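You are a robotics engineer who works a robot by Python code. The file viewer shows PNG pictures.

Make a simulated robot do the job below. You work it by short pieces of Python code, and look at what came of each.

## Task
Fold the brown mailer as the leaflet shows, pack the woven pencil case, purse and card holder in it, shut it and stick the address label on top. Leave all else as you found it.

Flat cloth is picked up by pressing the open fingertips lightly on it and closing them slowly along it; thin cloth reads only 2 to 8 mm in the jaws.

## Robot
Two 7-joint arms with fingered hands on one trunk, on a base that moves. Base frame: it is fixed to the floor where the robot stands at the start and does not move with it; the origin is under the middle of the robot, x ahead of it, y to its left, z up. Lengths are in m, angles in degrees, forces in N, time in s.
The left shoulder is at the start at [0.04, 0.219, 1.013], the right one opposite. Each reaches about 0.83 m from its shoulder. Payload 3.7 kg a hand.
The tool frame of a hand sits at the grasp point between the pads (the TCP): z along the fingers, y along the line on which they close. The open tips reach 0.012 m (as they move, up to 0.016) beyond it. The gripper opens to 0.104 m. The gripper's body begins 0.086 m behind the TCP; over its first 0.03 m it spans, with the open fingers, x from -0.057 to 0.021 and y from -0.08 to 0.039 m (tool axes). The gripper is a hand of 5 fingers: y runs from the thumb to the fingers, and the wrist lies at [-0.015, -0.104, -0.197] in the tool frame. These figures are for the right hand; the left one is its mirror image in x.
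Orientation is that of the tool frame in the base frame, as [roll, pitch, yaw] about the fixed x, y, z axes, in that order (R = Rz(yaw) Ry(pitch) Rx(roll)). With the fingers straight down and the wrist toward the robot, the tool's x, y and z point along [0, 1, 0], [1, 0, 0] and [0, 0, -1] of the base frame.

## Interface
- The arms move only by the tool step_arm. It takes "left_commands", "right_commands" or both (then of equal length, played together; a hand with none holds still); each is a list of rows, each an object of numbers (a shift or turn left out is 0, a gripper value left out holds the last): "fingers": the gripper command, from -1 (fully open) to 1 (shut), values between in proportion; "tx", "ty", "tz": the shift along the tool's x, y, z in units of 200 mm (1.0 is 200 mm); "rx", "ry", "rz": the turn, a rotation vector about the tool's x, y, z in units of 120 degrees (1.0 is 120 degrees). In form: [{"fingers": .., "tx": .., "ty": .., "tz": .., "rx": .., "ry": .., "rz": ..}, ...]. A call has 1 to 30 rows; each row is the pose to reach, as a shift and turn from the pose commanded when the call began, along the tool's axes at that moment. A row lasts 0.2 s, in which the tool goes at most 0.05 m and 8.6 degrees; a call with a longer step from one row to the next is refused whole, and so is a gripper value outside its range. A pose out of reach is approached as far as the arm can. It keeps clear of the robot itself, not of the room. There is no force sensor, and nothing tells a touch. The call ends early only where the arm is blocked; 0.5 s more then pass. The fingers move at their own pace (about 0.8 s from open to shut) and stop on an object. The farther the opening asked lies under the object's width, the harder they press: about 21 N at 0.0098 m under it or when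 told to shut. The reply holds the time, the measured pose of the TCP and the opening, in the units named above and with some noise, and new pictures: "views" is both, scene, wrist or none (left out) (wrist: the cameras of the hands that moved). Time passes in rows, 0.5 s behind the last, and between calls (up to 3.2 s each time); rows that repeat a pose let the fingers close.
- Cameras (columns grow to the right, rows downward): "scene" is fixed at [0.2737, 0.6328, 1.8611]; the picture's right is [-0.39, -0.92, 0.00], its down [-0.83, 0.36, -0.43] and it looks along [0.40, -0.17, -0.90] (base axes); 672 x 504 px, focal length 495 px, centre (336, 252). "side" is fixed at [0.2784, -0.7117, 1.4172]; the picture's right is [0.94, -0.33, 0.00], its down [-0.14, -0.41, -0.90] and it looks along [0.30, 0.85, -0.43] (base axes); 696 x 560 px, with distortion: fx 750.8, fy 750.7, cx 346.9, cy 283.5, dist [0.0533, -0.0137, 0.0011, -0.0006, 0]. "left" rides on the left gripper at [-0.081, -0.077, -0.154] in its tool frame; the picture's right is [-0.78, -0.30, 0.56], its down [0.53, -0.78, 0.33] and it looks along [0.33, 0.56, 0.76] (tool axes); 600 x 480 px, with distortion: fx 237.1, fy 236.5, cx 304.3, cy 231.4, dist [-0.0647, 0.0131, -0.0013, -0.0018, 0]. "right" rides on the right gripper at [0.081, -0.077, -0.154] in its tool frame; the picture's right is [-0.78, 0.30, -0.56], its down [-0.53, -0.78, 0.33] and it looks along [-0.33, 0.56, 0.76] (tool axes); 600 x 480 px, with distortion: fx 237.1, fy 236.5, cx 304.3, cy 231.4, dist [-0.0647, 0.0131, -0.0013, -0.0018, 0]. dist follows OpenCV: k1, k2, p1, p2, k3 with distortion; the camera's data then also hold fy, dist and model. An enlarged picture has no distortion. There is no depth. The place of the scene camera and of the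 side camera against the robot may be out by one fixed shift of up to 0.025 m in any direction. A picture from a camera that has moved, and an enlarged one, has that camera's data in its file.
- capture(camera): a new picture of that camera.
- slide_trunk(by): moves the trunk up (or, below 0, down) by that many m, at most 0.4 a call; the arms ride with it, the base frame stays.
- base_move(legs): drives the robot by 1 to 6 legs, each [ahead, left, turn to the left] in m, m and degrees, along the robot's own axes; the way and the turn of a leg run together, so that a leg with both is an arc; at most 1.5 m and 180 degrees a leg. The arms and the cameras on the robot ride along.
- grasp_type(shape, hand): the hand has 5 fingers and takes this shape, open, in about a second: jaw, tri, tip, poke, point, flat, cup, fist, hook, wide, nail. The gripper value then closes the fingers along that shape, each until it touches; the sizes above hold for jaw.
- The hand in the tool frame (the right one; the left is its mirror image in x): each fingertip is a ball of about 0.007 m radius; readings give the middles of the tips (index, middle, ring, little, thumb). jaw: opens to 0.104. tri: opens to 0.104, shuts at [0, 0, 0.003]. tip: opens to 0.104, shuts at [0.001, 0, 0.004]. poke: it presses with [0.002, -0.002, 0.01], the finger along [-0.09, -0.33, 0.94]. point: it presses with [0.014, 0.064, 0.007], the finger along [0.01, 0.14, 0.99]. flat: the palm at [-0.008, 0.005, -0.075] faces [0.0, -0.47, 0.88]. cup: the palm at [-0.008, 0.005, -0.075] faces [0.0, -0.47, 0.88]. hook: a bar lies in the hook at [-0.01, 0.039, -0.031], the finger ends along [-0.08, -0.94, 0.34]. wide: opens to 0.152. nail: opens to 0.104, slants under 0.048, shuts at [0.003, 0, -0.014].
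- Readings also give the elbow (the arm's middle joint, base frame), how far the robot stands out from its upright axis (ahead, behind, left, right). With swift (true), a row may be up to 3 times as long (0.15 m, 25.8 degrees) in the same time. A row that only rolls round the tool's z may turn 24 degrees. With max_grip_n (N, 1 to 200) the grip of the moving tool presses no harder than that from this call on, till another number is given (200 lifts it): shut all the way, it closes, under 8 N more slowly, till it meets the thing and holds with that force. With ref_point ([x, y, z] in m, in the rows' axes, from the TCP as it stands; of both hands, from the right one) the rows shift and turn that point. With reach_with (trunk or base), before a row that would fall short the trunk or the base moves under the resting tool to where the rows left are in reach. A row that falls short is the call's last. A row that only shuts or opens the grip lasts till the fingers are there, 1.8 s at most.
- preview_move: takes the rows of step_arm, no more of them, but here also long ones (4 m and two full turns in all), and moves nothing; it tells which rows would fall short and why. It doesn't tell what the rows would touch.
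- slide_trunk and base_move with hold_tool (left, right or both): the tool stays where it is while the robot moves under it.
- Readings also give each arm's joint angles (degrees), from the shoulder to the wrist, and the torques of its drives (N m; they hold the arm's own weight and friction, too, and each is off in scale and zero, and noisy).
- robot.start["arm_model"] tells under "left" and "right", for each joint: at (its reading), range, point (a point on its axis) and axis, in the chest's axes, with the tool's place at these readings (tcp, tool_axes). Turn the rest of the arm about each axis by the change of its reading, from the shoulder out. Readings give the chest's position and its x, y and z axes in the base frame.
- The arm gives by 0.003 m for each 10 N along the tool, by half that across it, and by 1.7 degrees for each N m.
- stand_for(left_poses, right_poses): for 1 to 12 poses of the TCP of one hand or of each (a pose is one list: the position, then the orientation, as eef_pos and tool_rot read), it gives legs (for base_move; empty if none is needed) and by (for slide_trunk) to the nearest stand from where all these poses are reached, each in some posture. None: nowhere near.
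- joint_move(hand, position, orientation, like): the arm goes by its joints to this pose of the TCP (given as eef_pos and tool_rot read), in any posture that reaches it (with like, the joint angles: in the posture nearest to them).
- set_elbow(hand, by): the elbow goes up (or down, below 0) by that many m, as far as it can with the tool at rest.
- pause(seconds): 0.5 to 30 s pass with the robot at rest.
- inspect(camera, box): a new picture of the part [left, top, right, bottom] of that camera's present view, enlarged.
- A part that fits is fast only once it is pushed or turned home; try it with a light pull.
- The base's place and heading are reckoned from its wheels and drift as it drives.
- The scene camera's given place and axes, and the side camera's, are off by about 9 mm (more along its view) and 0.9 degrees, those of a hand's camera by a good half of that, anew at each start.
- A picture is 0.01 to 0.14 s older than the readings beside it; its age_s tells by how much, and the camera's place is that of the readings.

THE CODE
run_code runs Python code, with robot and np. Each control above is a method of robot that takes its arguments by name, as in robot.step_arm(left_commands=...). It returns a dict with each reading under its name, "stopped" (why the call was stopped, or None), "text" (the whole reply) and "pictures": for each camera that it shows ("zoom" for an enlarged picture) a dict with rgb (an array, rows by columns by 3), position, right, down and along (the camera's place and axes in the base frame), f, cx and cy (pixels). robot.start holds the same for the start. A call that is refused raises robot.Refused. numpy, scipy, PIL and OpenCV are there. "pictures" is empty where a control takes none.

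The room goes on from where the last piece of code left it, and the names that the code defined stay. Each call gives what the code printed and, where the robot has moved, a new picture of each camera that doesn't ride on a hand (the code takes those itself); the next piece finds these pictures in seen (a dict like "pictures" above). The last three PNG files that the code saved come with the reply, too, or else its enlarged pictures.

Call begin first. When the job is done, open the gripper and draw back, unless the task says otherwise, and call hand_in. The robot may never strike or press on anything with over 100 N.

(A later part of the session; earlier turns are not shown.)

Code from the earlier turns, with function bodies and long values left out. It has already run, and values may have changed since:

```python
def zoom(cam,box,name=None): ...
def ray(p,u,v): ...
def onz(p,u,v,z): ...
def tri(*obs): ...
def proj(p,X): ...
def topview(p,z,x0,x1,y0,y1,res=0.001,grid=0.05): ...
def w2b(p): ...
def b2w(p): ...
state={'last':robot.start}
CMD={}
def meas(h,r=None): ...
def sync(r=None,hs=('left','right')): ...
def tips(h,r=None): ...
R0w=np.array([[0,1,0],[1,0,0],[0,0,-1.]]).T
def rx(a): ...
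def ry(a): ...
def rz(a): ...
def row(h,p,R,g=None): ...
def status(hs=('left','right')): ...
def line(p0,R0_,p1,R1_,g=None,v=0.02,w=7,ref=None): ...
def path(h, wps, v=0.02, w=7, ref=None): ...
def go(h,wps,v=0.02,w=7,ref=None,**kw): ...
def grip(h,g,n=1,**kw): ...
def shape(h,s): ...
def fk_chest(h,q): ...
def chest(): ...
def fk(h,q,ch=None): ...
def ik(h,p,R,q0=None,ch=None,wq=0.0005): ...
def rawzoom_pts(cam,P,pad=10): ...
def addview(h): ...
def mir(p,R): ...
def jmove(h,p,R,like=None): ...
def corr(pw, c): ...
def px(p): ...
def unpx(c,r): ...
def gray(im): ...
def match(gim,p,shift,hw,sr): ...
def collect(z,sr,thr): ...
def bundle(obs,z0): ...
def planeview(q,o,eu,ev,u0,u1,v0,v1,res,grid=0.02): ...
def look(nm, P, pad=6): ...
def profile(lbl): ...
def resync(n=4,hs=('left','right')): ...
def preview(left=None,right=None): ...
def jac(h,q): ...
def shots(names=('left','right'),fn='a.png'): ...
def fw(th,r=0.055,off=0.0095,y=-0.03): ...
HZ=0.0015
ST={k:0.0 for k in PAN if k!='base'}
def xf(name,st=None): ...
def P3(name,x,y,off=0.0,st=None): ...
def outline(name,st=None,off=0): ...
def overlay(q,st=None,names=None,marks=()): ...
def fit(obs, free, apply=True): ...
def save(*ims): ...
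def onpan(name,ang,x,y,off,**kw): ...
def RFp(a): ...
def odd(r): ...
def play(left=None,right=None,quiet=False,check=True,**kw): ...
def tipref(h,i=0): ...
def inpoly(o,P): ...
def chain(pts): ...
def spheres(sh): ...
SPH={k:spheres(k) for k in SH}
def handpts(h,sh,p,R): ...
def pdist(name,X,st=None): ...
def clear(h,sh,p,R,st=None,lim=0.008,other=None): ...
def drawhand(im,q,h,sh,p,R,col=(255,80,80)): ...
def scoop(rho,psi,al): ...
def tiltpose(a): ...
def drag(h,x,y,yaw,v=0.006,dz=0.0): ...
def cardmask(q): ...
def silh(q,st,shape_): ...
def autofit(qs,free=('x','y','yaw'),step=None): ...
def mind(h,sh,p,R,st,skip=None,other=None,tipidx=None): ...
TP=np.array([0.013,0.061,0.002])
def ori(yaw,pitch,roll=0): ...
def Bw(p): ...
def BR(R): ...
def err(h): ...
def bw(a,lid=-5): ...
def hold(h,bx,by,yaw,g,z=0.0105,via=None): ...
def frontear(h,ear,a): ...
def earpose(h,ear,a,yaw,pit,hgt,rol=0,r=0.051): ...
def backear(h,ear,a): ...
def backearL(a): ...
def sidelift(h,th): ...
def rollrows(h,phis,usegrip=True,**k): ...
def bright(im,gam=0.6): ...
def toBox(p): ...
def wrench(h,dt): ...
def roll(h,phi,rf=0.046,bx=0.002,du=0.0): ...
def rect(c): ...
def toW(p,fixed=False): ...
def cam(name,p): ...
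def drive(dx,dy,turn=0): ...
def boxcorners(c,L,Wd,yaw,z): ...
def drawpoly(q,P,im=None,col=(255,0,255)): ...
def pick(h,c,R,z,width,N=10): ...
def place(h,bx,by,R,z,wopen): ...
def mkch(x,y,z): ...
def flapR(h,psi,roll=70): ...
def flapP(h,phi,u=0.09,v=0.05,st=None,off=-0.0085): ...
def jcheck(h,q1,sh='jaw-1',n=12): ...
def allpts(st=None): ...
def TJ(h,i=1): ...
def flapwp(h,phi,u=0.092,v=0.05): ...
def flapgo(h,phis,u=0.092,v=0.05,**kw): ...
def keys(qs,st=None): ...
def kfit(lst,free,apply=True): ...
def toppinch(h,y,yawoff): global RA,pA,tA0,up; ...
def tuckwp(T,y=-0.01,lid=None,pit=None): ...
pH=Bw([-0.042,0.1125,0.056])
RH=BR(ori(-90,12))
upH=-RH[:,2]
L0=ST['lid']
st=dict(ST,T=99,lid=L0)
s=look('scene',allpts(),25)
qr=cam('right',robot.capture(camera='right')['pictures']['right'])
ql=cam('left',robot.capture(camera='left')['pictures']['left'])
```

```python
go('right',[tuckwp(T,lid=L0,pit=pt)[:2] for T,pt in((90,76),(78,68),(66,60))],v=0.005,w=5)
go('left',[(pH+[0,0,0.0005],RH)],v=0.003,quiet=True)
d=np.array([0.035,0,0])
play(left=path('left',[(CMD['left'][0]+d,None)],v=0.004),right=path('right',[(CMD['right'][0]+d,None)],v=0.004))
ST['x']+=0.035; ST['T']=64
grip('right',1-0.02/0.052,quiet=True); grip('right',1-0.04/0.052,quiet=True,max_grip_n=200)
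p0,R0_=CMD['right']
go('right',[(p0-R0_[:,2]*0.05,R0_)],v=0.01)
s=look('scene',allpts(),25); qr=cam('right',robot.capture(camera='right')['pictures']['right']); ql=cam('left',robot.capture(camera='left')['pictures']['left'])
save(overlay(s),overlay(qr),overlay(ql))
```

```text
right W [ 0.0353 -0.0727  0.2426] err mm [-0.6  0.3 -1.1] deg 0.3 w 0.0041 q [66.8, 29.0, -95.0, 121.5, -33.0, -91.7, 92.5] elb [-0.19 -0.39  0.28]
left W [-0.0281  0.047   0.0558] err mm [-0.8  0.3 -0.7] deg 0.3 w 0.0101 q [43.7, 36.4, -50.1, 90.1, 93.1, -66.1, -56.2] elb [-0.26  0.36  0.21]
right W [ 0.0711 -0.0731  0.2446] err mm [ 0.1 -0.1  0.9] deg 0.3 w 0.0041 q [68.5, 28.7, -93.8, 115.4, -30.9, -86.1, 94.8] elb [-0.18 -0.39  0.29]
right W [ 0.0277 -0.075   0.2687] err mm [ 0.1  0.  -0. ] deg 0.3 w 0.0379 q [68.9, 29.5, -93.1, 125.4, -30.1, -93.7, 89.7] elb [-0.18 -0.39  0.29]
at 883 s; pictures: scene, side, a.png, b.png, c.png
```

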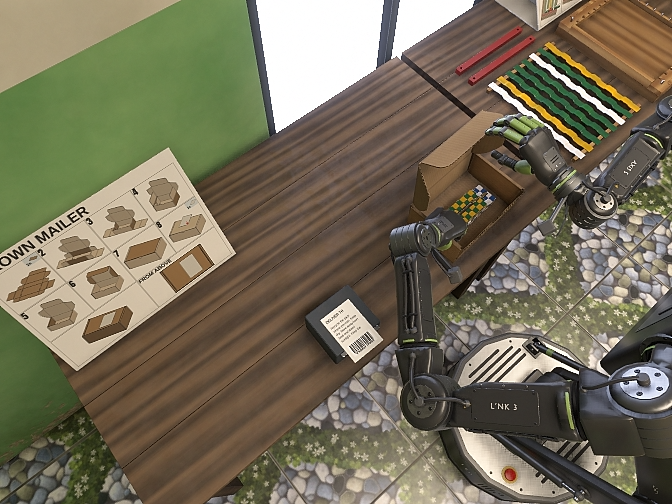

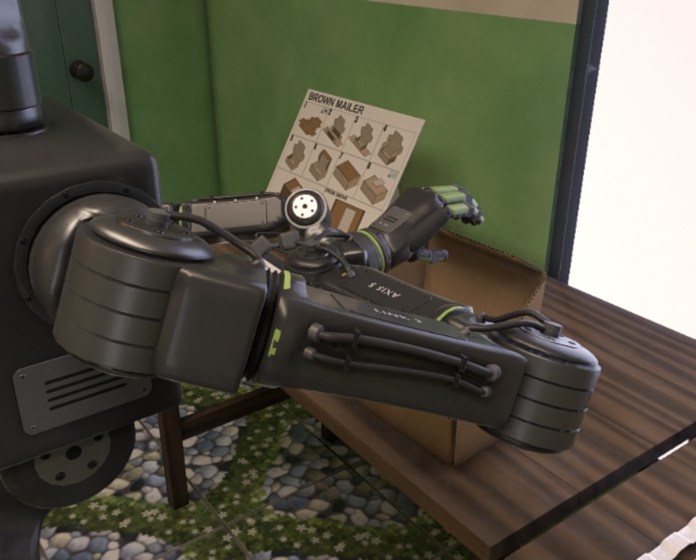

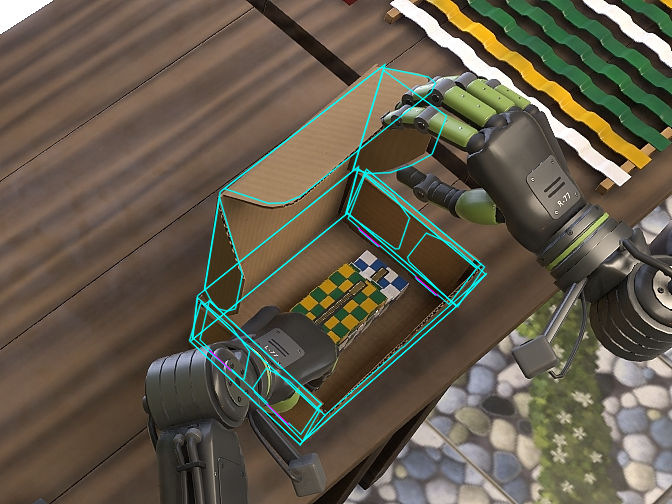

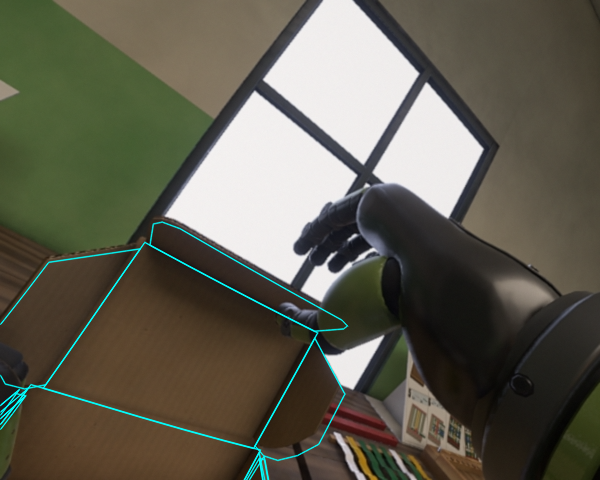

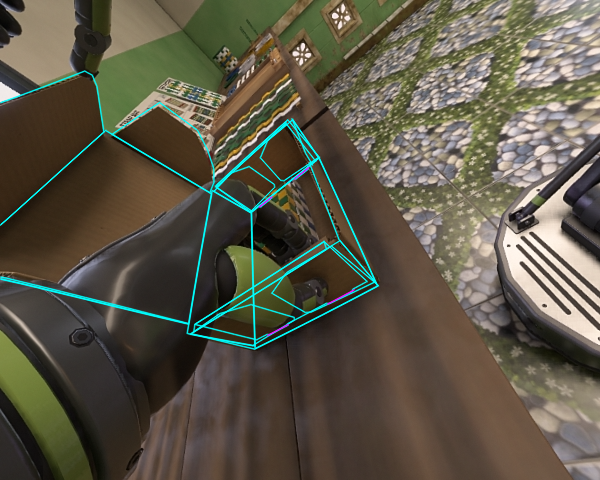

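```python
ST['T']=62
grip('left',1-0.025/0.052,quiet=True); grip('left',1-0.04/0.052,quiet=True,max_grip_n=200)
p0,_=CMD['left']
go('left',[(p0+upH*0.045+[-0.005,0,0],RH,None,0.008),(p0+[-0.02,0.15,0.16],RH)],v=0.02)
p0,R0_=CMD['right']
go('right',[(p0+[-0.02,-0.24,0.0],ori(0,45))],v=0.025)
def TPh(h): return np.array(TP)*([-1,1,1] if h=='left' else 1)
print(TP)
def sqR(h,psi=22,roll=68):
    s=-1 if h=='right' else 1
    return BR(ori(s*psi,0,-s*roll))
def sq(h,phi,theta,u=0.10,v=0.032,extra=0.0):
    st=dict(ST); st['lid']=180-st['B']-theta
    c,st=flapP(h,phi,u,v,st,off=-0.0085+extra); return c,sqR(h),st
for h in('left','right'):
    q=[10,45,-15,100,70,-40,50]
    for phi,th in((60,95),(95,95),(95,70),(95,42)):
        c,R,st=sq(h,phi,th); p=c-R@TPh(h); q,e,a=ik(h,p,R,q); print(h,phi,th,np.round(c,3),np.round(q),round(e,4),clear(h,'point',p,R,st,0.012))
```

```text
left W [-0.0485  0.197   0.2184] err mm [-1.1  0.3  1.9] deg 0.2 w 0.0365 q [52.0, 56.9, -36.2, 95.8, 113.3, -85.0, -56.1] elb [-0.3   0.44  0.29]
right W [ 0.0064 -0.3146  0.27  ] err mm [-1.2  0.4  1.3] deg 0.1 w 0.0379 q [74.7, 80.6, -87.1, 137.9, -5.3, -57.3, 92.6] elb [-0.38 -0.56  0.37]
[0.013 0.061 0.002]
left 60 95 [0.082 0.065 0.178] [  7.  16. -12. 120.  28. -50.  70.] 0.0 {'DL:i': 0, 'DL:m': 5, 'DL:t': -5}
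left 95 95 [0.073 0.047 0.178] [  6.  13. -14. 121.  24. -51.  70.] 0.0 {'DL:i': 0}
left 95 70 [0.032 0.046 0.159] [ -3.  13. -14. 127.  21. -47.  70.] 0.0 {'DL:i': 0}
left 95 42 [0.001 0.045 0.119] [-12.  15. -15. 126.  20. -38.  68.] 0.0 {'DL:i': 0}
right 60 95 [ 0.089 -0.19   0.178] [  8.  29. -10. 116.  45. -43.  66.] 0.0 {'DR:i': 0, 'DR:m': 5, 'DR:t': -5}
right 95 95 [ 0.08  -0.172  0.178] [  7.  27. -10. 119.  41. -45.  68.] 0.0 {'DR:i': 0}
right 95 70 [ 0.039 -0.174  0.159] [ -3.  28.  -8. 124.  39. -42.  67.] 0.0 {'DR:i': 0}
right 95 42 [ 0.007 -0.175  0.119] [-12.  29.  -9. 124.  39. -33.  63.] 0.0 {'DR:i': -1}
at 891 s; pictures: scene, side
```

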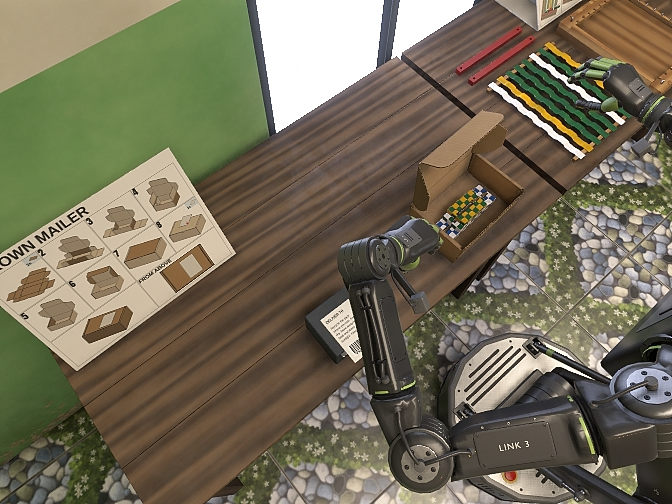

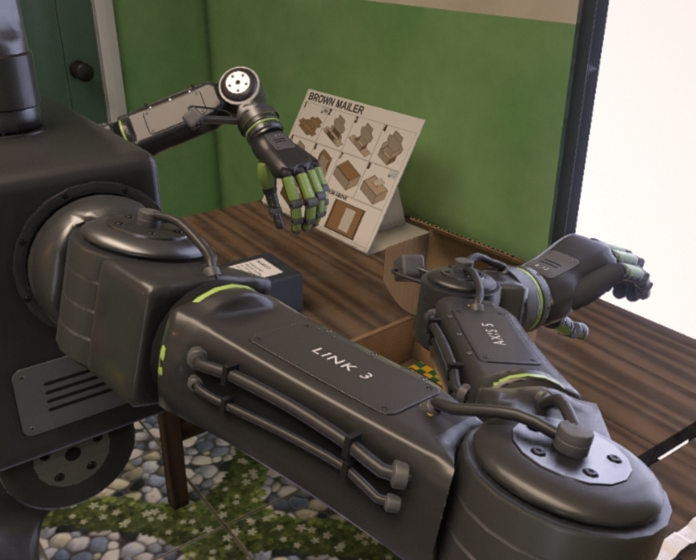

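```python
def sq(h,phi,theta,u=0.10,v=0.032,extra=0.0):
    st=dict(ST); st['lid']=180-st['B']-theta
    c,st=flapP(h,phi,u,v,st,off=-0.0085+extra); return c,sqR(h,np.interp(phi,[60,92],[8,18]),72),st
shape('left','point'); shape('right','point')
print(state['last']['left_fingertips'],state['last']['right_fingertips'])
PRE={}
for h,s_ in(('left',1),('right',-1)):
    c,R,st=sq(h,62,95); print(clear(h,'point',c-R@TPh(h),R,st,0.012))
    R=sqR(h,18,72); p=c+[0,s_*0.13,0.04]-R@TPh(h); q,e,a=ik(h,p,R,[0,35,0,105,70,-50,45]); PRE[h]=(p,R,q); print(h,np.round(p,3),np.round(q),e); jcheck(h,q,'point',8)
```

```text
[[-0.014, 0.0621, 0.0001], [0.0102, -0.0072, -0.0577], [0.0245, -0.0103, -0.0625], [0.0368, -0.0108, -0.067], [-0.0178, 0.0308, -0.0273]] [[0.0142, 0.0649, -0.0012], [-0.0099, -0.0074, -0.0548], [-0.0258, -0.0103, -0.0581], [-0.0376, -0.011, -0.0618], [0.0187, 0.0333, -0.0255]]
{'DL:i': 0, 'DL:t': 3}
left [0.022 0.179 0.206] [  5.  33.   6. 114.  67. -47.  52.] 9.568493375138439e-08
[-0.048  0.195  0.218] 0.12 DL:i elb [-0.29  0.44  0.29]
[-0.039  0.171  0.206] 0.086 DL:i elb [-0.3   0.43  0.27]
[-0.03   0.15   0.198] 0.057 DL:i elb [-0.3   0.42  0.24]
[-0.02   0.135  0.195] 0.034 DL:i elb [-0.31  0.41  0.21]
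[-0.008  0.129  0.196] 0.025 DL:i elb [-0.33  0.4   0.19]
[0.005 0.133 0.199] 0.043 DL:i elb [-0.35  0.38  0.17]
[0.015 0.15  0.203] 0.077 DL:i elb [-0.38  0.37  0.15]
[0.022 0.179 0.206] 0.099 disp:palm elb [-0.41  0.36  0.13]
{'DR:i': -1, 'DR:t': 3}
right [ 0.028 -0.308  0.206] [  7.  38.  11. 105.  84. -51.  38.] 1.2863062114257527e-07
[ 0.007 -0.316  0.269] 0.147 T:i elb [-0.38 -0.57  0.37]
[ 0.026 -0.295  0.253] 0.119 T:i elb [-0.35 -0.56  0.35]
[ 0.037 -0.271  0.238] 0.093 T:i elb [-0.33 -0.55  0.32]
[ 0.043 -0.249  0.227] 0.072 T:i elb [-0.32 -0.53  0.29]
[ 0.044 -0.235  0.22 ] 0.058 DR:i elb [-0.32 -0.51  0.25]
[ 0.043 -0.237  0.217] 0.06 DR:i elb [-0.34 -0.5   0.21]
[ 0.039 -0.26   0.214] 0.083 DR:i elb [-0.36 -0.48  0.17]
[ 0.028 -0.308  0.206] 0.131 DR:i elb [-0.4  -0.45  0.14]
at 895 s; pictures: scene, side
```

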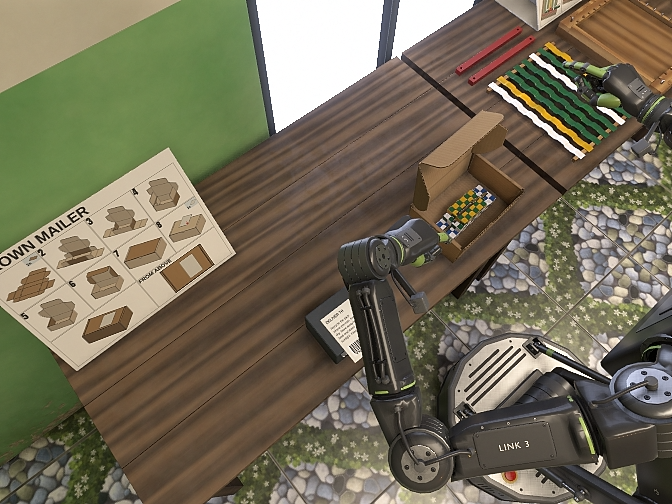

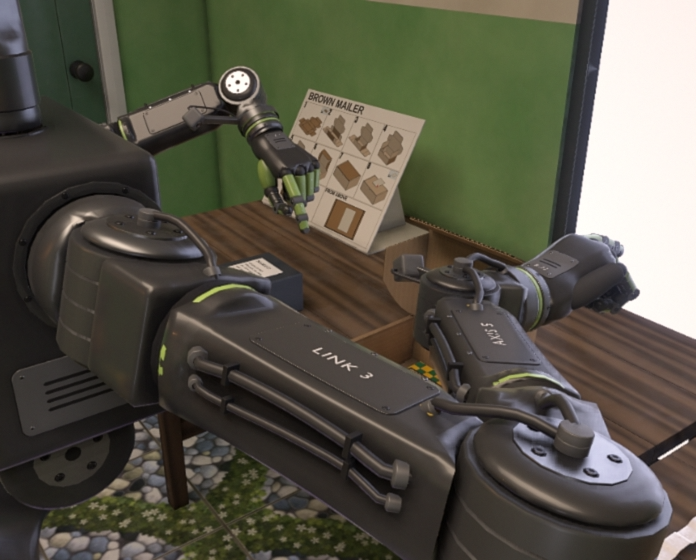

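```python
go('left',[(CMD['left'][0]+[0,0.08,0.03],RH)],v=0.025,quiet=True)
p,R,q=PRE['left']; jmove('left',p+[0,0.07,0.03],R,like=q)
go('right',[(CMD['right'][0]+[0.01,-0.04,0.0],None)],v=0.025,quiet=True)
p,R,q=PRE['right']; jmove('right',p+[0,-0.03,0.0],R,like=q)
go('left',[PRE['left'][:2]],v=0.02)
A=allpts(); s=look('scene',A,20); ql=look('left',A,20); qr=look('right',A,20); s2=look('side',A,20)
save(bright(s['rgb']),bright(ql['rgb']),bright(qr['rgb'])); keys([('scene',s),('left',ql),('right',qr)])
```

```text
left W [0.0217 0.2489 0.2363] err mm [-0.  -0.1  0.2] deg 0.4 w 0.0001 q [4.8, 72.1, -11.4, 108.9, 106.7, -17.8, 42.2] elb [-0.42  0.49  0.29]
right W [ 0.0287 -0.3368  0.2056] err mm [ 0.4  0.7 -0.5] deg 0.2 w 0.0961 q [3.8, 59.3, -2.9, 100.2, 110.0, -32.3, 27.2] elb [-0.42 -0.53  0.23]
left W [0.0213 0.1784 0.2064] err mm [-0.4 -0.6  0.3] deg 0.4 w 0.0001 q [11.8, 63.5, -22.4, 114.3, 64.2, -17.3, 77.5] elb [-0.4   0.46  0.25]
scene [(0, 463, 308), (1, 348, 211), (2, 297, 454), (3, 182, 346), (4, 494, 274), (5, 325, 423), (6, 452, 109), (7, 237, 276), (8, 387, 54), (9, 214, 188), (10, 435, 81), (11, 298, 190)]
left [(0, 298, 417), (1, 246, 236), (2, 77, 417), (3, 73, 191), (4, 380, 420), (5, 156, 422), (6, 458, 220), (7, 237, 126), (8, 427, 126), (9, 270, 39), (10, 515, 166), (11, 392, 95)]
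right [(0, 521, 419), (1, 533, 191), (2, 303, 422), (3, 360, 237), (4, 436, 423), (5, 218, 425), (6, 339, 140), (7, 138, 218), (8, 326, 40), (9, 171, 126), (10, 201, 99), (11, 81, 168)]
at 905 s; pictures: scene, side, a.png, b.png, c.png
```

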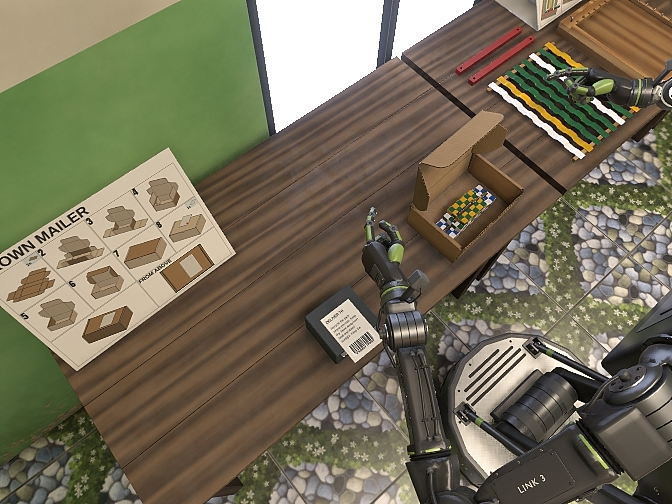

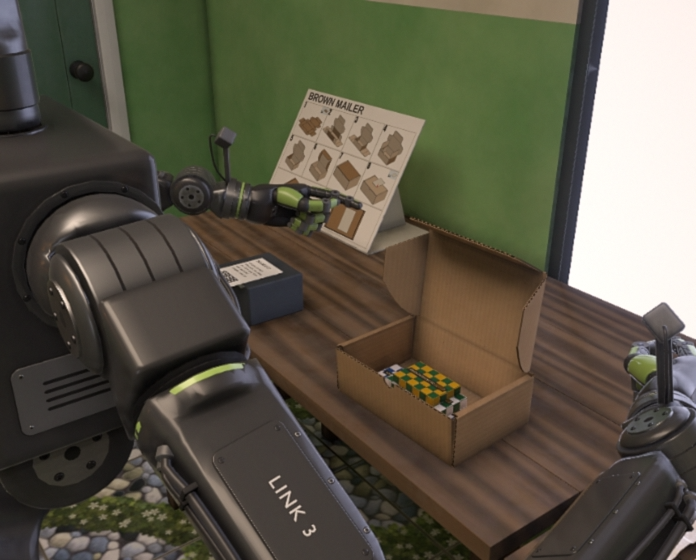

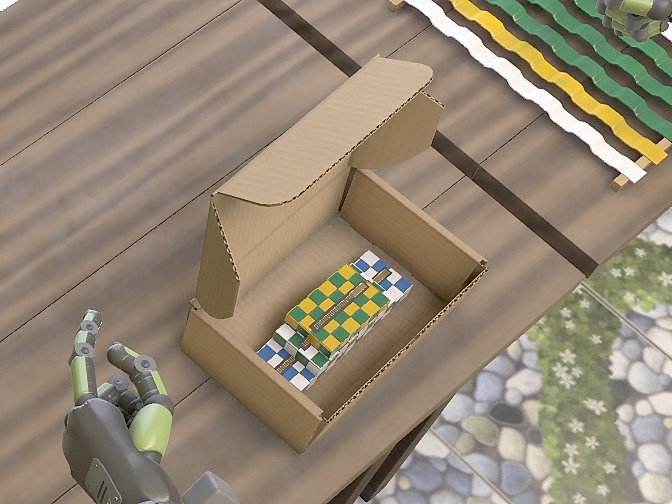

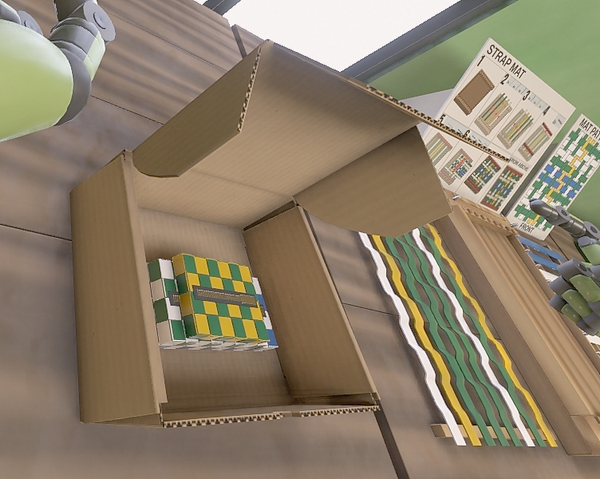

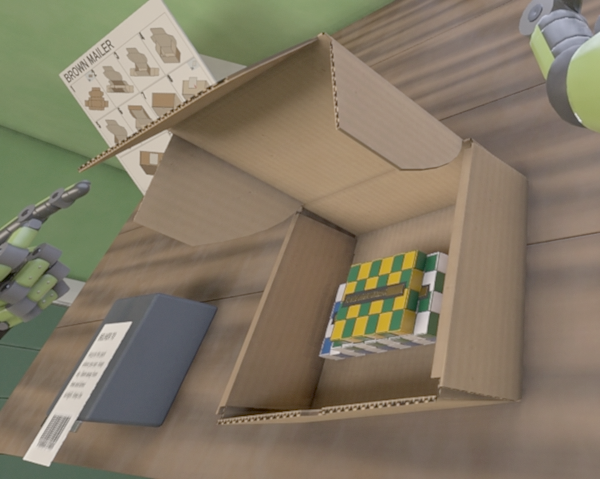

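```python
kfit([(s,{2:(300,454),3:(181,348),4:(487,266),5:(327,424),6:(444,107),7:(239,280),8:(379,56),9:(213,192)}),
(ql,{2:(81,422),3:(70,192),4:(379,408),5:(163,426),6:(451,210),7:(240,131),9:(265,40)}),
(qr,{0:(521,400),1:(527,175),4:(437,399),5:(218,424),6:(338,128),7:(135,222),8:(324,34),11:(81,169)})],['x','y','yaw','F','B','lid','DR','DL','T'])
print(state['last']['left_fingertips'][0],state['last']['right_fingertips'][0])
save(overlay(s),overlay(ql),overlay(qr))
```

```text
{'x': 0.0216, 'y': -0.0634, 'yaw': 4.1536, 'F': 84.2558, 'B': 85.0862, 'lid': -0.4197, 'DR': 74.1472, 'DL': 63.6869, 'T': 62.4307} res [ 0.2 -1.  -0.7  0.6  1.   0.6  0.5 -2.1 -1.6 -2.   0.7 -1.2 -1.8 -3.4
 -1.4  1.4 -0.7 -2.7 -0.9 -0.5 -3.6 -2.7 -3.4 -1.6 -0.6 -1.3 -1.   0.
  1.6 -0.9  2.5  1.   2.1  6.7  5.2  3.1  1.5  3.4  0.4  1.6 -1.8  1.1
  0.6  0.9 -2.   1.3]
[-0.014, 0.0621, 0.0001] [0.0137, 0.063, -0.0001]
at 905 s; pictures: a.png, b.png, c.png
```

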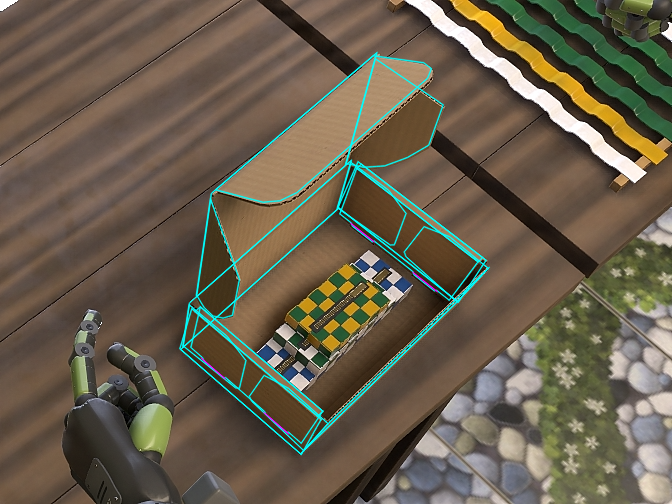

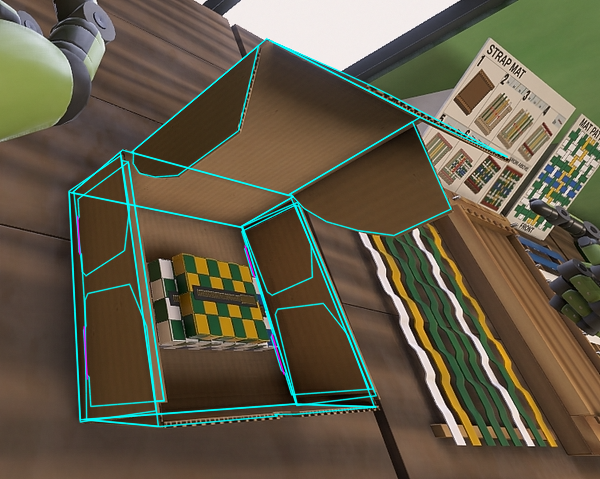

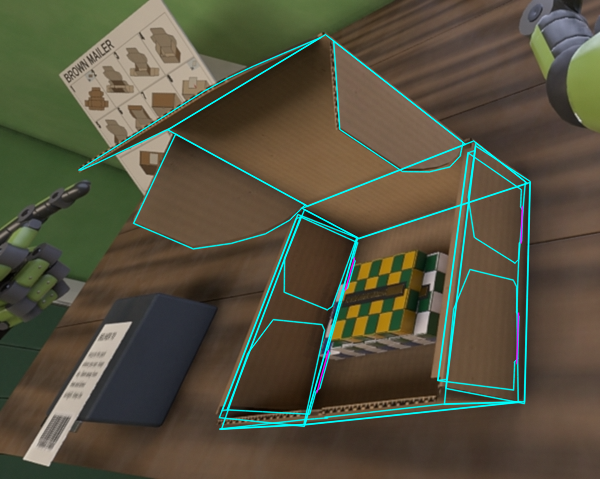

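```python
TP=[0.014,0.0625,0.0]
TH0=180-ST['B']-ST['lid']; print(TH0)
def sqpose(h,phi,th,out=0.0,**k):
    c,R,st=sq(h,phi,th,**k); s_=1 if h=='left' else -1
    c=c+BR(np.eye(3))@[0,s_*out,0]
    return (c-R@TPh(h),R,None)
def both(f0,f1,n,**kw):
    L=[];Rr=[]
    for t in np.linspace(0,1,n+1)[1:]:
        a=np.array(f0,float)+(np.array(f1,float)-f0)*t
        L.append(sqpose('left',a[0],a[2],a[3])); Rr.append(sqpose('right',a[1],a[2],a[3]))
    return play(left=L,right=Rr,**kw)
play(left=path('left',[sqpose('left',63,TH0,0.04)[:2],sqpose('left',63,TH0,0.006)[:2]],v=0.015),right=path('right',[sqpose('right',73,TH0,0.04)[:2],sqpose('right',73,TH0,0.006)[:2]],v=0.015))
both([63,73,TH0,0.006],[63,73,TH0,0.0],3,quiet=True)
both([63,73,TH0,0.0],[93,103,TH0,-0.001],10)
print(state['last']['left_fingertips'][0],state['last']['right_fingertips'][0])
def snap(st,pad=20):
    global s,ql,qr,s2
    A=allpts(st); s=look('scene',A,pad); ql=look('left',A,pad); qr=look('right',A,pad); s2=look('side',A,pad)
    save(overlay(s,st),overlay(ql,st),overlay(qr,st))
snap(dict(ST,DL=92,DR=102))
```

```text
95.33345626416775
left W [0.0133 0.0629 0.1645] err mm [-1.9 -0.2 -0.3] deg 0.3 w 0.0001 q [15.0, 42.9, -28.5, 113.9, 48.3, -26.4, 76.6] elb [-0.37  0.39  0.17]
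right W [ 0.0302 -0.1794  0.1656] err mm [0.3 2.4 0.5] deg 0.3 w 0.0961 q [17.9, 47.9, -26.6, 105.2, 84.0, -25.9, 45.1] elb [-0.36 -0.49  0.19]
left W [0.0122 0.0307 0.1652] err mm [ 0.7 -0.  -0.3] deg 0.5 w 0.0959 q [7.5, 25.3, -21.7, 119.8, 22.3, -39.0, 85.3] elb [-0.39  0.31  0.11]
right W [ 0.024  -0.1538  0.165 ] err mm [-0.1 -1.4 -0.6] deg 0.2 w 0.0961 q [12.8, 40.1, -22.4, 111.9, 55.0, -29.1, 67.4] elb [-0.38 -0.45  0.15]
[-0.0133, 0.0631, -0.0002] [0.0144, 0.063, -0.0004]
at 911 s; pictures: scene, side, a.png, b.png, c.png
```

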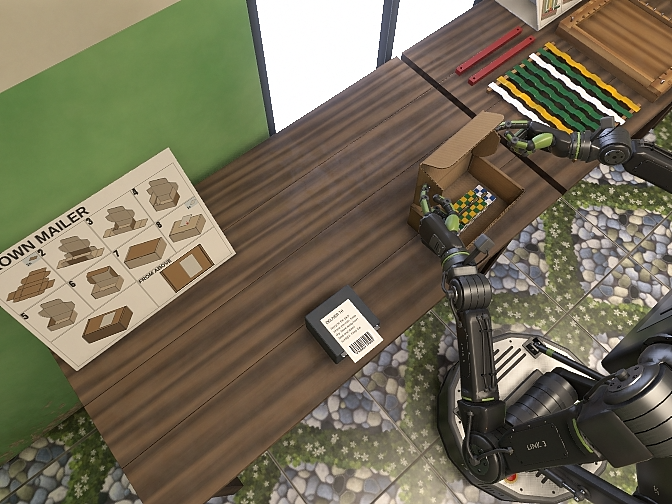

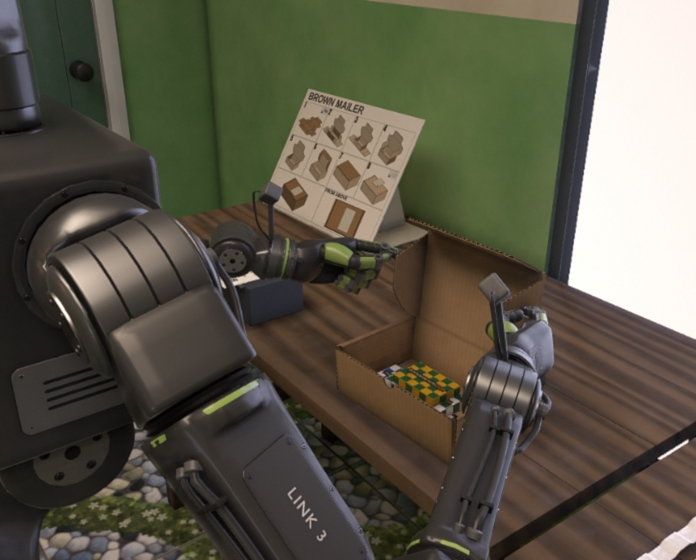

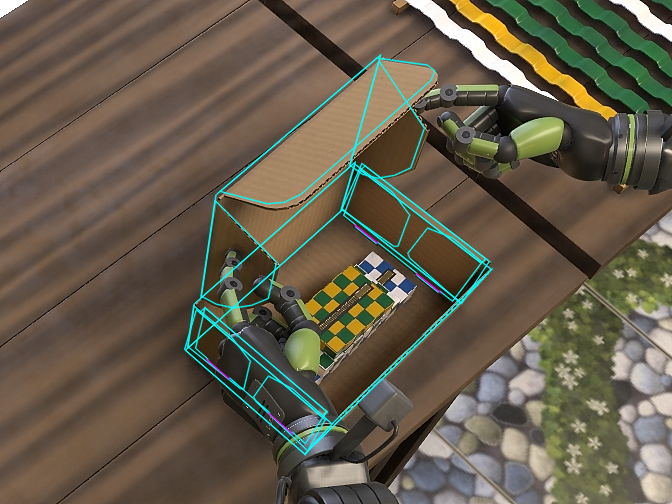

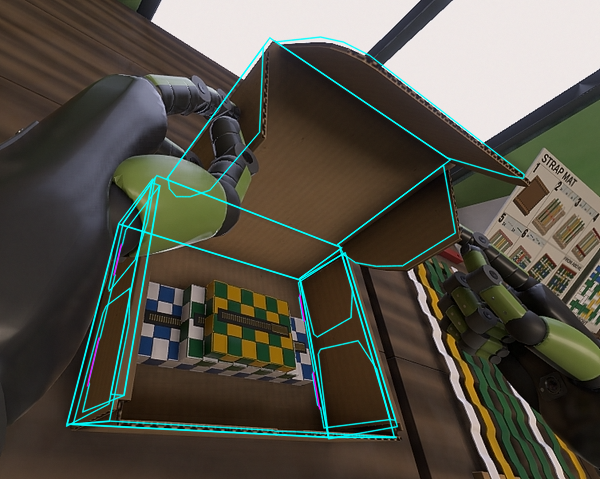

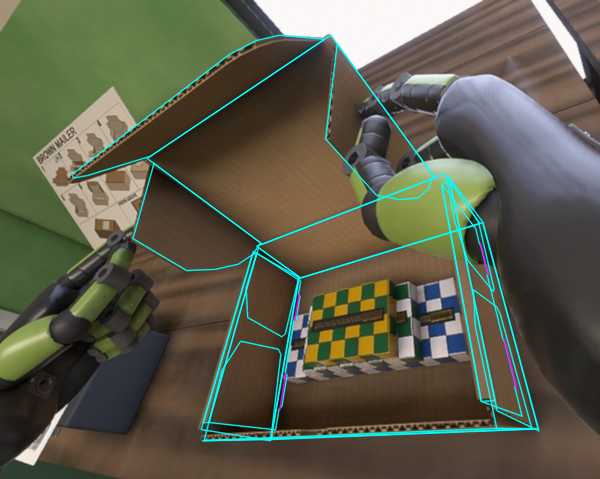

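```python
both([93,103,TH0,-0.001],[94,103,88,-0.002],4,quiet=True)
both([94,103,88,-0.002],[94,103,70,-0.002],8)
print(state['last']['left_fingertips'][0],state['last']['right_fingertips'][0])
snap(dict(ST,DL=94,DR=102,lid=180-ST['B']-70))
```

```text
left W [-0.0306  0.0257  0.1464] err mm [-0.5 -0.4  0.6] deg 0.2 w 0.0001 q [-1.6, 24.8, -20.9, 124.8, 18.2, -36.4, 84.8] elb [-0.44  0.31  0.1 ]
right W [-0.0177 -0.1549  0.145 ] err mm [-0.2 -0.5 -0.6] deg 0.0 w 0.0961 q [3.2, 41.9, -19.9, 117.5, 52.2, -25.6, 67.7] elb [-0.42 -0.46  0.15]
[-0.0138, 0.0628, 0.0] [0.0153, 0.062, 0.0001]
at 915 s; pictures: scene, side, a.png, b.png, c.png
```

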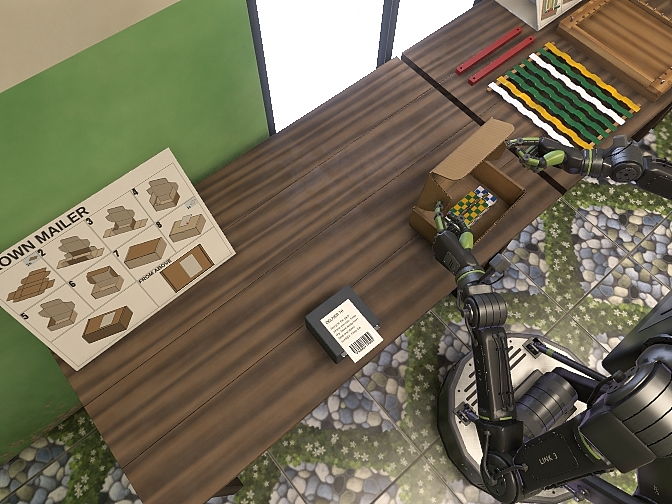

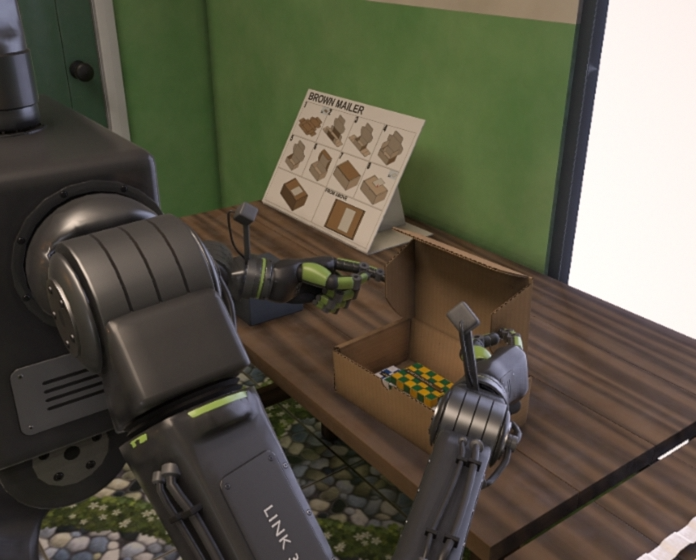

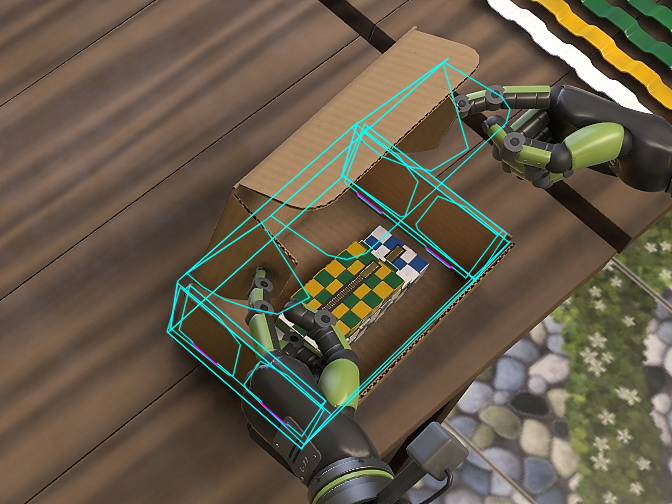

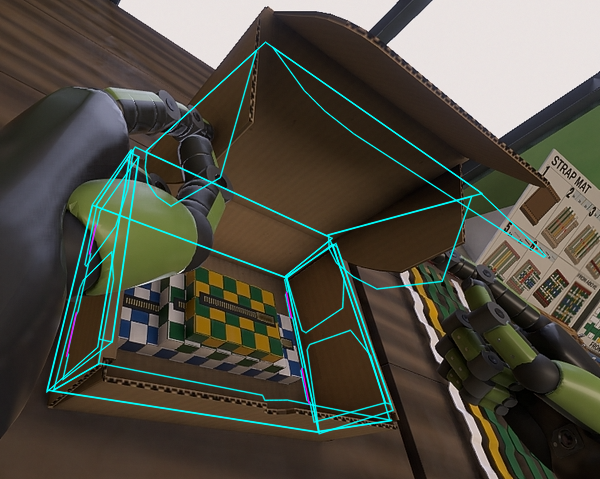

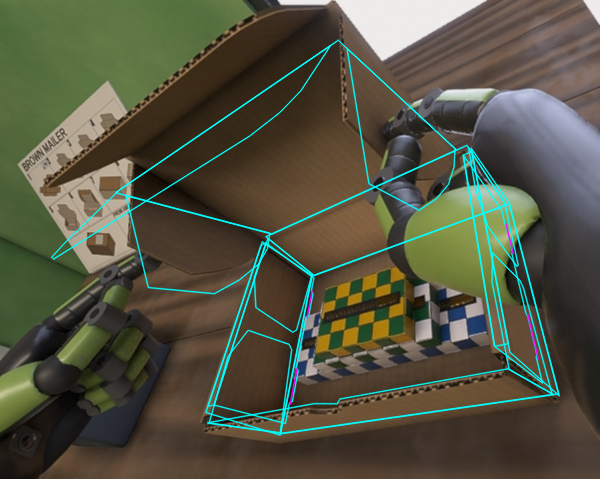

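```python
both([94,103,70,-0.002],[90,98,80,0.0],6,quiet=True)
both([90,98,80,0.0],[62,72,86,0.02],10,quiet=True)
play(left=path('left',[(CMD['left'][0]+[0,0.05,0.01],None)],v=0.015),right=path('right',[(CMD['right'][0]+[0,-0.05,0.01],None)],v=0.015))
S,lab=SPH['point']
for l in 'itm': print(l,np.round(S[lab==l][::2],3).tolist())
A=allpts(); s=look('scene',A,20); ql=look('left',A,30); qr=look('right',A,30); s2=look('side',A,20)
save(bright(s['rgb']),bright(ql['rgb']),bright(qr['rgb'])); keys([('scene',s),('left',ql),('right',qr)])
```

```text
left W [-0.0038  0.1257  0.1703] err mm [-2.  -0.9 -0.7] deg 0.2 w 0.0 q [15.1, 61.1, -33.6, 114.7, 64.7, -12.6, 72.0] elb [-0.39  0.46  0.24]
right W [ 0.0154 -0.2458  0.1711] err mm [0.4 1.9 0.3] deg 0.1 w 0.0002 q [11.3, 55.6, -18.7, 103.0, 108.0, -28.4, 24.7] elb [-0.39 -0.51  0.22]
i [[0.012, 0.033, -0.078, 0.011], [0.012, 0.036, -0.066, 0.01], [0.012, 0.04, -0.055, 0.01], [0.012, 0.043, -0.043, 0.009], [0.012, 0.045, -0.037, 0.009], [0.012, 0.05, -0.025, 0.008], [0.013, 0.055, -0.013, 0.008], [0.013, 0.057, -0.008, 0.008], [0.013, 0.061, 0.002, 0.008]]
t [[0.012, -0.025, -0.092, 0.016], [0.015, -0.02, -0.08, 0.015], [0.019, -0.016, -0.067, 0.013], [0.022, -0.011, -0.055, 0.012], [0.022, -0.006, -0.051, 0.011], [0.021, 0.005, -0.043, 0.01], [0.02, 0.016, -0.035, 0.009], [0.019, 0.021, -0.032, 0.009], [0.018, 0.032, -0.027, 0.008]]
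m [[-0.01, 0.036, -0.082, 0.011], [-0.01, 0.036, -0.069, 0.01], [-0.01, 0.036, -0.056, 0.01], [-0.01, 0.037, -0.042, 0.01], [-0.01, 0.037, -0.029, 0.009], [-0.01, 0.031, -0.029, 0.009], [-0.01, 0.018, -0.028, 0.008], [-0.01, 0.006, -0.027, 0.008], [-0.01, 0.004, -0.032, 0.008], [-0.009, -0.002, -0.041, 0.008]]
scene [(0, 460, 302), (1, 342, 209), (2, 304, 454), (3, 185, 350), (4, 492, 268), (5, 332, 423), (6, 446, 107), (7, 243, 280), (8, 380, 54), (9, 215, 194), (10, 431, 80), (11, 301, 194)]
left [(0, 314, 383), (1, 263, 248), (2, 126, 412), (3, 107, 225), (4, 379, 374), (5, 194, 403), (6, 435, 205), (7, 250, 131), (8, 407, 132), (9, 273, 55), (10, 481, 150), (11, 384, 85)]
right [(0, 494, 415), (1, 500, 226), (2, 290, 403), (3, 337, 260), (4, 427, 407), (5, 223, 395), (6, 346, 139), (7, 158, 218), (8, 332, 55), (9, 187, 143), (10, 222, 85), (11, 112, 162)]
at 921 s; pictures: scene, side, a.png, b.png, c.png
```

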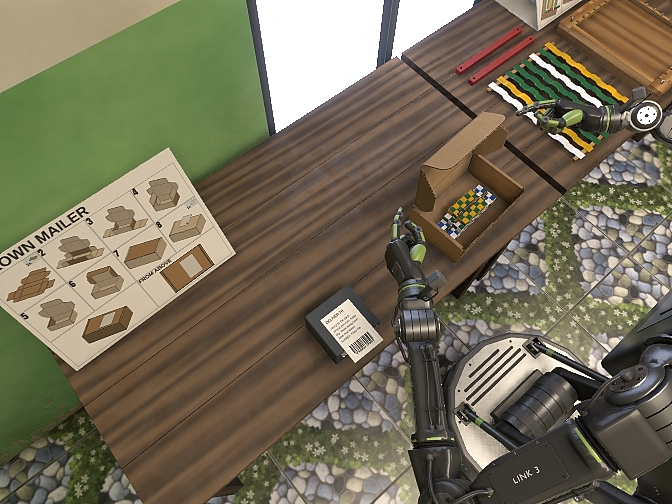

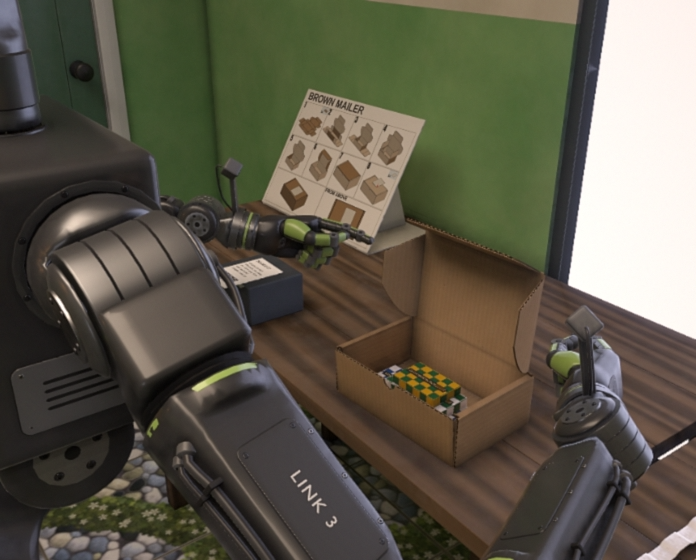

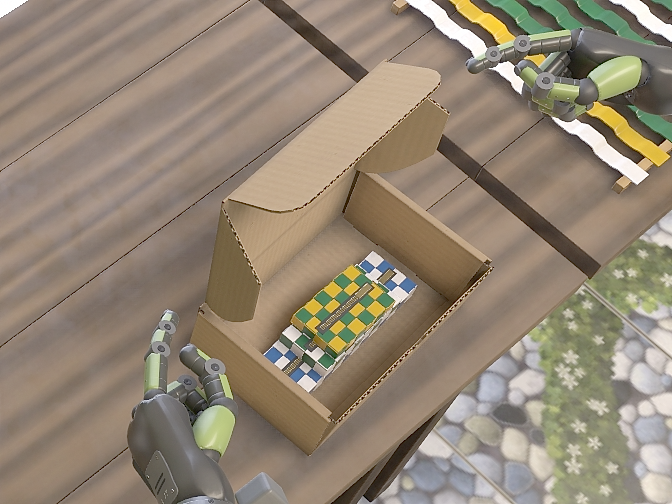

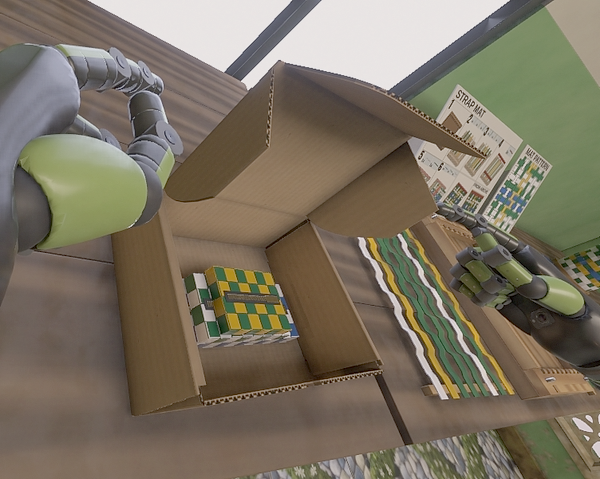

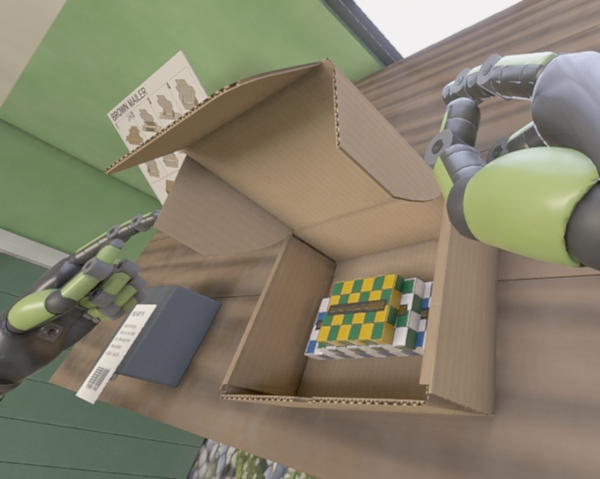

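```python
kfit([(s,{2:(308,455),3:(192,353),4:(494,267),5:(336,425),6:(449,113),7:(260,284),8:(388,61),9:(222,201)}),
(ql,{2:(131,414),4:(382,373),5:(203,404),6:(437,210),7:(269,144),9:(276,60)}),
(qr,{0:(492,414),4:(426,403),5:(221,398),6:(339,146),7:(154,227),8:(327,59),11:(106,171)})],['x','y','yaw','F','B','lid','DR','DL','T'])
print({k:len(v[0]) for k,v in SPH.items()})
def mkjaw(w):
    S0,l0=SPH['jaw0']; S1,l1=SPH['jaw1']; t=1-w/0.052
    if len(S0)==len(S1): return (S0*(1-t)+S1*t,l0)
    S=S0.copy(); k=np.clip((S[:,2]+0.085)/0.085,0,1)*(0.052-w)/2
    S[:,1]+=np.where(l0=='t',k,np.where(np.isin(l0,list('imrl')),-k,0)); return (S,l0)
SPH['jawV']=mkjaw(0.032)
VT={h:np.array([0,-0.023,0.0032]) for h in('left','right')}
VI={'right':np.array([0.006,0.023,0.0038]),'left':np.array([-0.006,0.023,0.0038])}
def vpose(h,phi,th,u,out=0.0,back=0.0,yaw=50,pit=None,roll=0):
    s_=1 if h=='left' else -1; n='DL' if h=='left' else 'DR'
    st=dict(ST); st['lid']=180-st['B']-th; st[n]=phi
    if pit is None: pit=np.interp(th,[15,45,95],[45,35,0])
    R=BR(ry(-pit)@rz(-s_*yaw)@R0w)
    Rf,tf=xf(n,st); Rl,tl=xf('lid',st)
    A=np.array([Rf[:,2],Rl[:,2],Rl[:,0]])
    b=np.array([Rf[:,2]@(tf-R@VT[h])+HZ-0.0085-out, Rl[:,2]@(tl-R@VI[h])+HZ-0.0085-back, Rl[:,0]@(tl-R@VT[h])+0.149+u])
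    p=np.linalg.solve(A,b)
    lt=Rf.T@(p+R@VT[h]-tf); li=Rl.T@(p+R@VI[h]-tl)
    return p,R,st,(round(abs(lt[1])-0.104,4),round(li[0]-0.149,4),round(0.104-abs(li[1]),4))
for h in('left','right'):
    q=[70,40,-60,95,50,-70,50]
    for phi,th,u in((70,92,0.118),(95,92,0.118),(95,70,0.11),(95,45,0.105),(90,20,0.105)):
        p,R,st,inf=vpose(h,phi,th,u); q,e,a=ik(h,p,R,q); print(h,phi,th,np.round(p,3),inf,np.round(q),round(e,4),clear(h,'jawV',p,R,st,0.006))
```

```text
{'x': 0.0201, 'y': -0.0643, 'yaw': 4.8343, 'F': 84.4934, 'B': 89.0733, 'lid': -4.6751, 'DR': 76.6309, 'DL': 70.1356, 'T': 63.3821} res [-0.  -0.7 -4.7 -1.5 -1.8 -0.4 -0.9 -2.   0.5 -1.2  0.4 -1.7 -2.8 -2.8
  0.8 -0.4 -2.3  2.5 -2.3 -0.7 -5.6  2.3  1.  -0.5 -2.8  3.2  1.   1.5
  3.4  1.6  3.4  2.2  1.5  0.1 -0.7  0.7 -0.9 -0.1  1.7  0.7  0.6 -0.3]
{'jaw-1': 164, 'jaw0': 163, 'jaw1': 163, 'point': 166, 'tip-1': 167, 'poke': 167, 'nail': 167, 'flat': 161}
left 70 92 [0.089 0.043 0.199] (np.float64(0.0206), np.float64(0.1192), np.float64(0.0241)) [ 72.  31. -62.  87.  69. -69.   4.] 0.0 {'DL:t': -1, 'T:i': 2, 'lid:i': -1}
left 95 92 [0.09  0.035 0.199] (np.float64(0.0158), np.float64(0.1192), np.float64(0.032)) [ 72.  30. -62.  86.  68. -69.   5.] 0.0 {'DL:t': -1, 'T:i': 2, 'T:t': 6, 'lid:i': -1}
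left 95 70 [0.047 0.032 0.182] (np.float64(0.0157), np.float64(0.1083), np.float64(0.032)) [ 62.  37. -62. 110.  45. -64.  17.] 0.0 {'DL:t': -1, 'T:t': 6, 'lid:i': -1}
left 95 45 [0.012 0.029 0.151] (np.float64(0.0153), np.float64(0.1001), np.float64(0.032)) [ 46.  40. -63. 124.  11. -59.  26.] 0.0 {'DL:t': -1, 'T:t': 6, 'lid:i': -1}
left 90 20 [-0.007  0.029  0.112] (np.float64(0.0135), np.float64(0.0933), np.float64(0.0306)) [ 34.  41. -65. 124. -11. -53.  30.] 0.0 {'DL:t': -1, 'lid:i': -1, 'lid:t': 2}
right 70 92 [ 0.106 -0.159  0.199] (np.float64(0.0206), np.float64(0.1192), np.float64(0.0241)) [ 70.  32. -55.  78.  77. -72. -18.] 0.0 {'DR:t': -1, 'T:i': 2, 'lid:i': -1}
right 95 92 [ 0.105 -0.151  0.199] (np.float64(0.0158), np.float64(0.1192), np.float64(0.032)) [ 70.  31. -56.  78.  77. -72. -17.] 0.0 {'DR:t': -1, 'T:i': 2, 'T:t': 6, 'lid:i': -1}
right 95 70 [ 0.063 -0.154  0.182] (np.float64(0.0157), np.float64(0.1083), np.float64(0.032)) [ 58.  42. -53. 104.  62. -59.  -8.] 0.0 {'DR:t': -1, 'T:t': 6, 'lid:i': -1}
right 95 45 [ 0.028 -0.158  0.151] (np.float64(0.0153), np.float64(0.1001), np.float64(0.032)) [ 37.  48. -47. 119.  35. -43.  -2.] 0.0 {'DR:t': -1, 'T:t': 6, 'lid:i': -1}
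right 90 20 [ 0.009 -0.161  0.112] (np.float64(0.0135), np.float64(0.0933), np.float64(0.0306)) [ 21.  47. -42. 121.  18. -32.  -1.] 0.0 {'DR:t': -1, 'lid:i': -1, 'lid:t': 2}
at 921 s; pictures: none, as the robot has not moved
```

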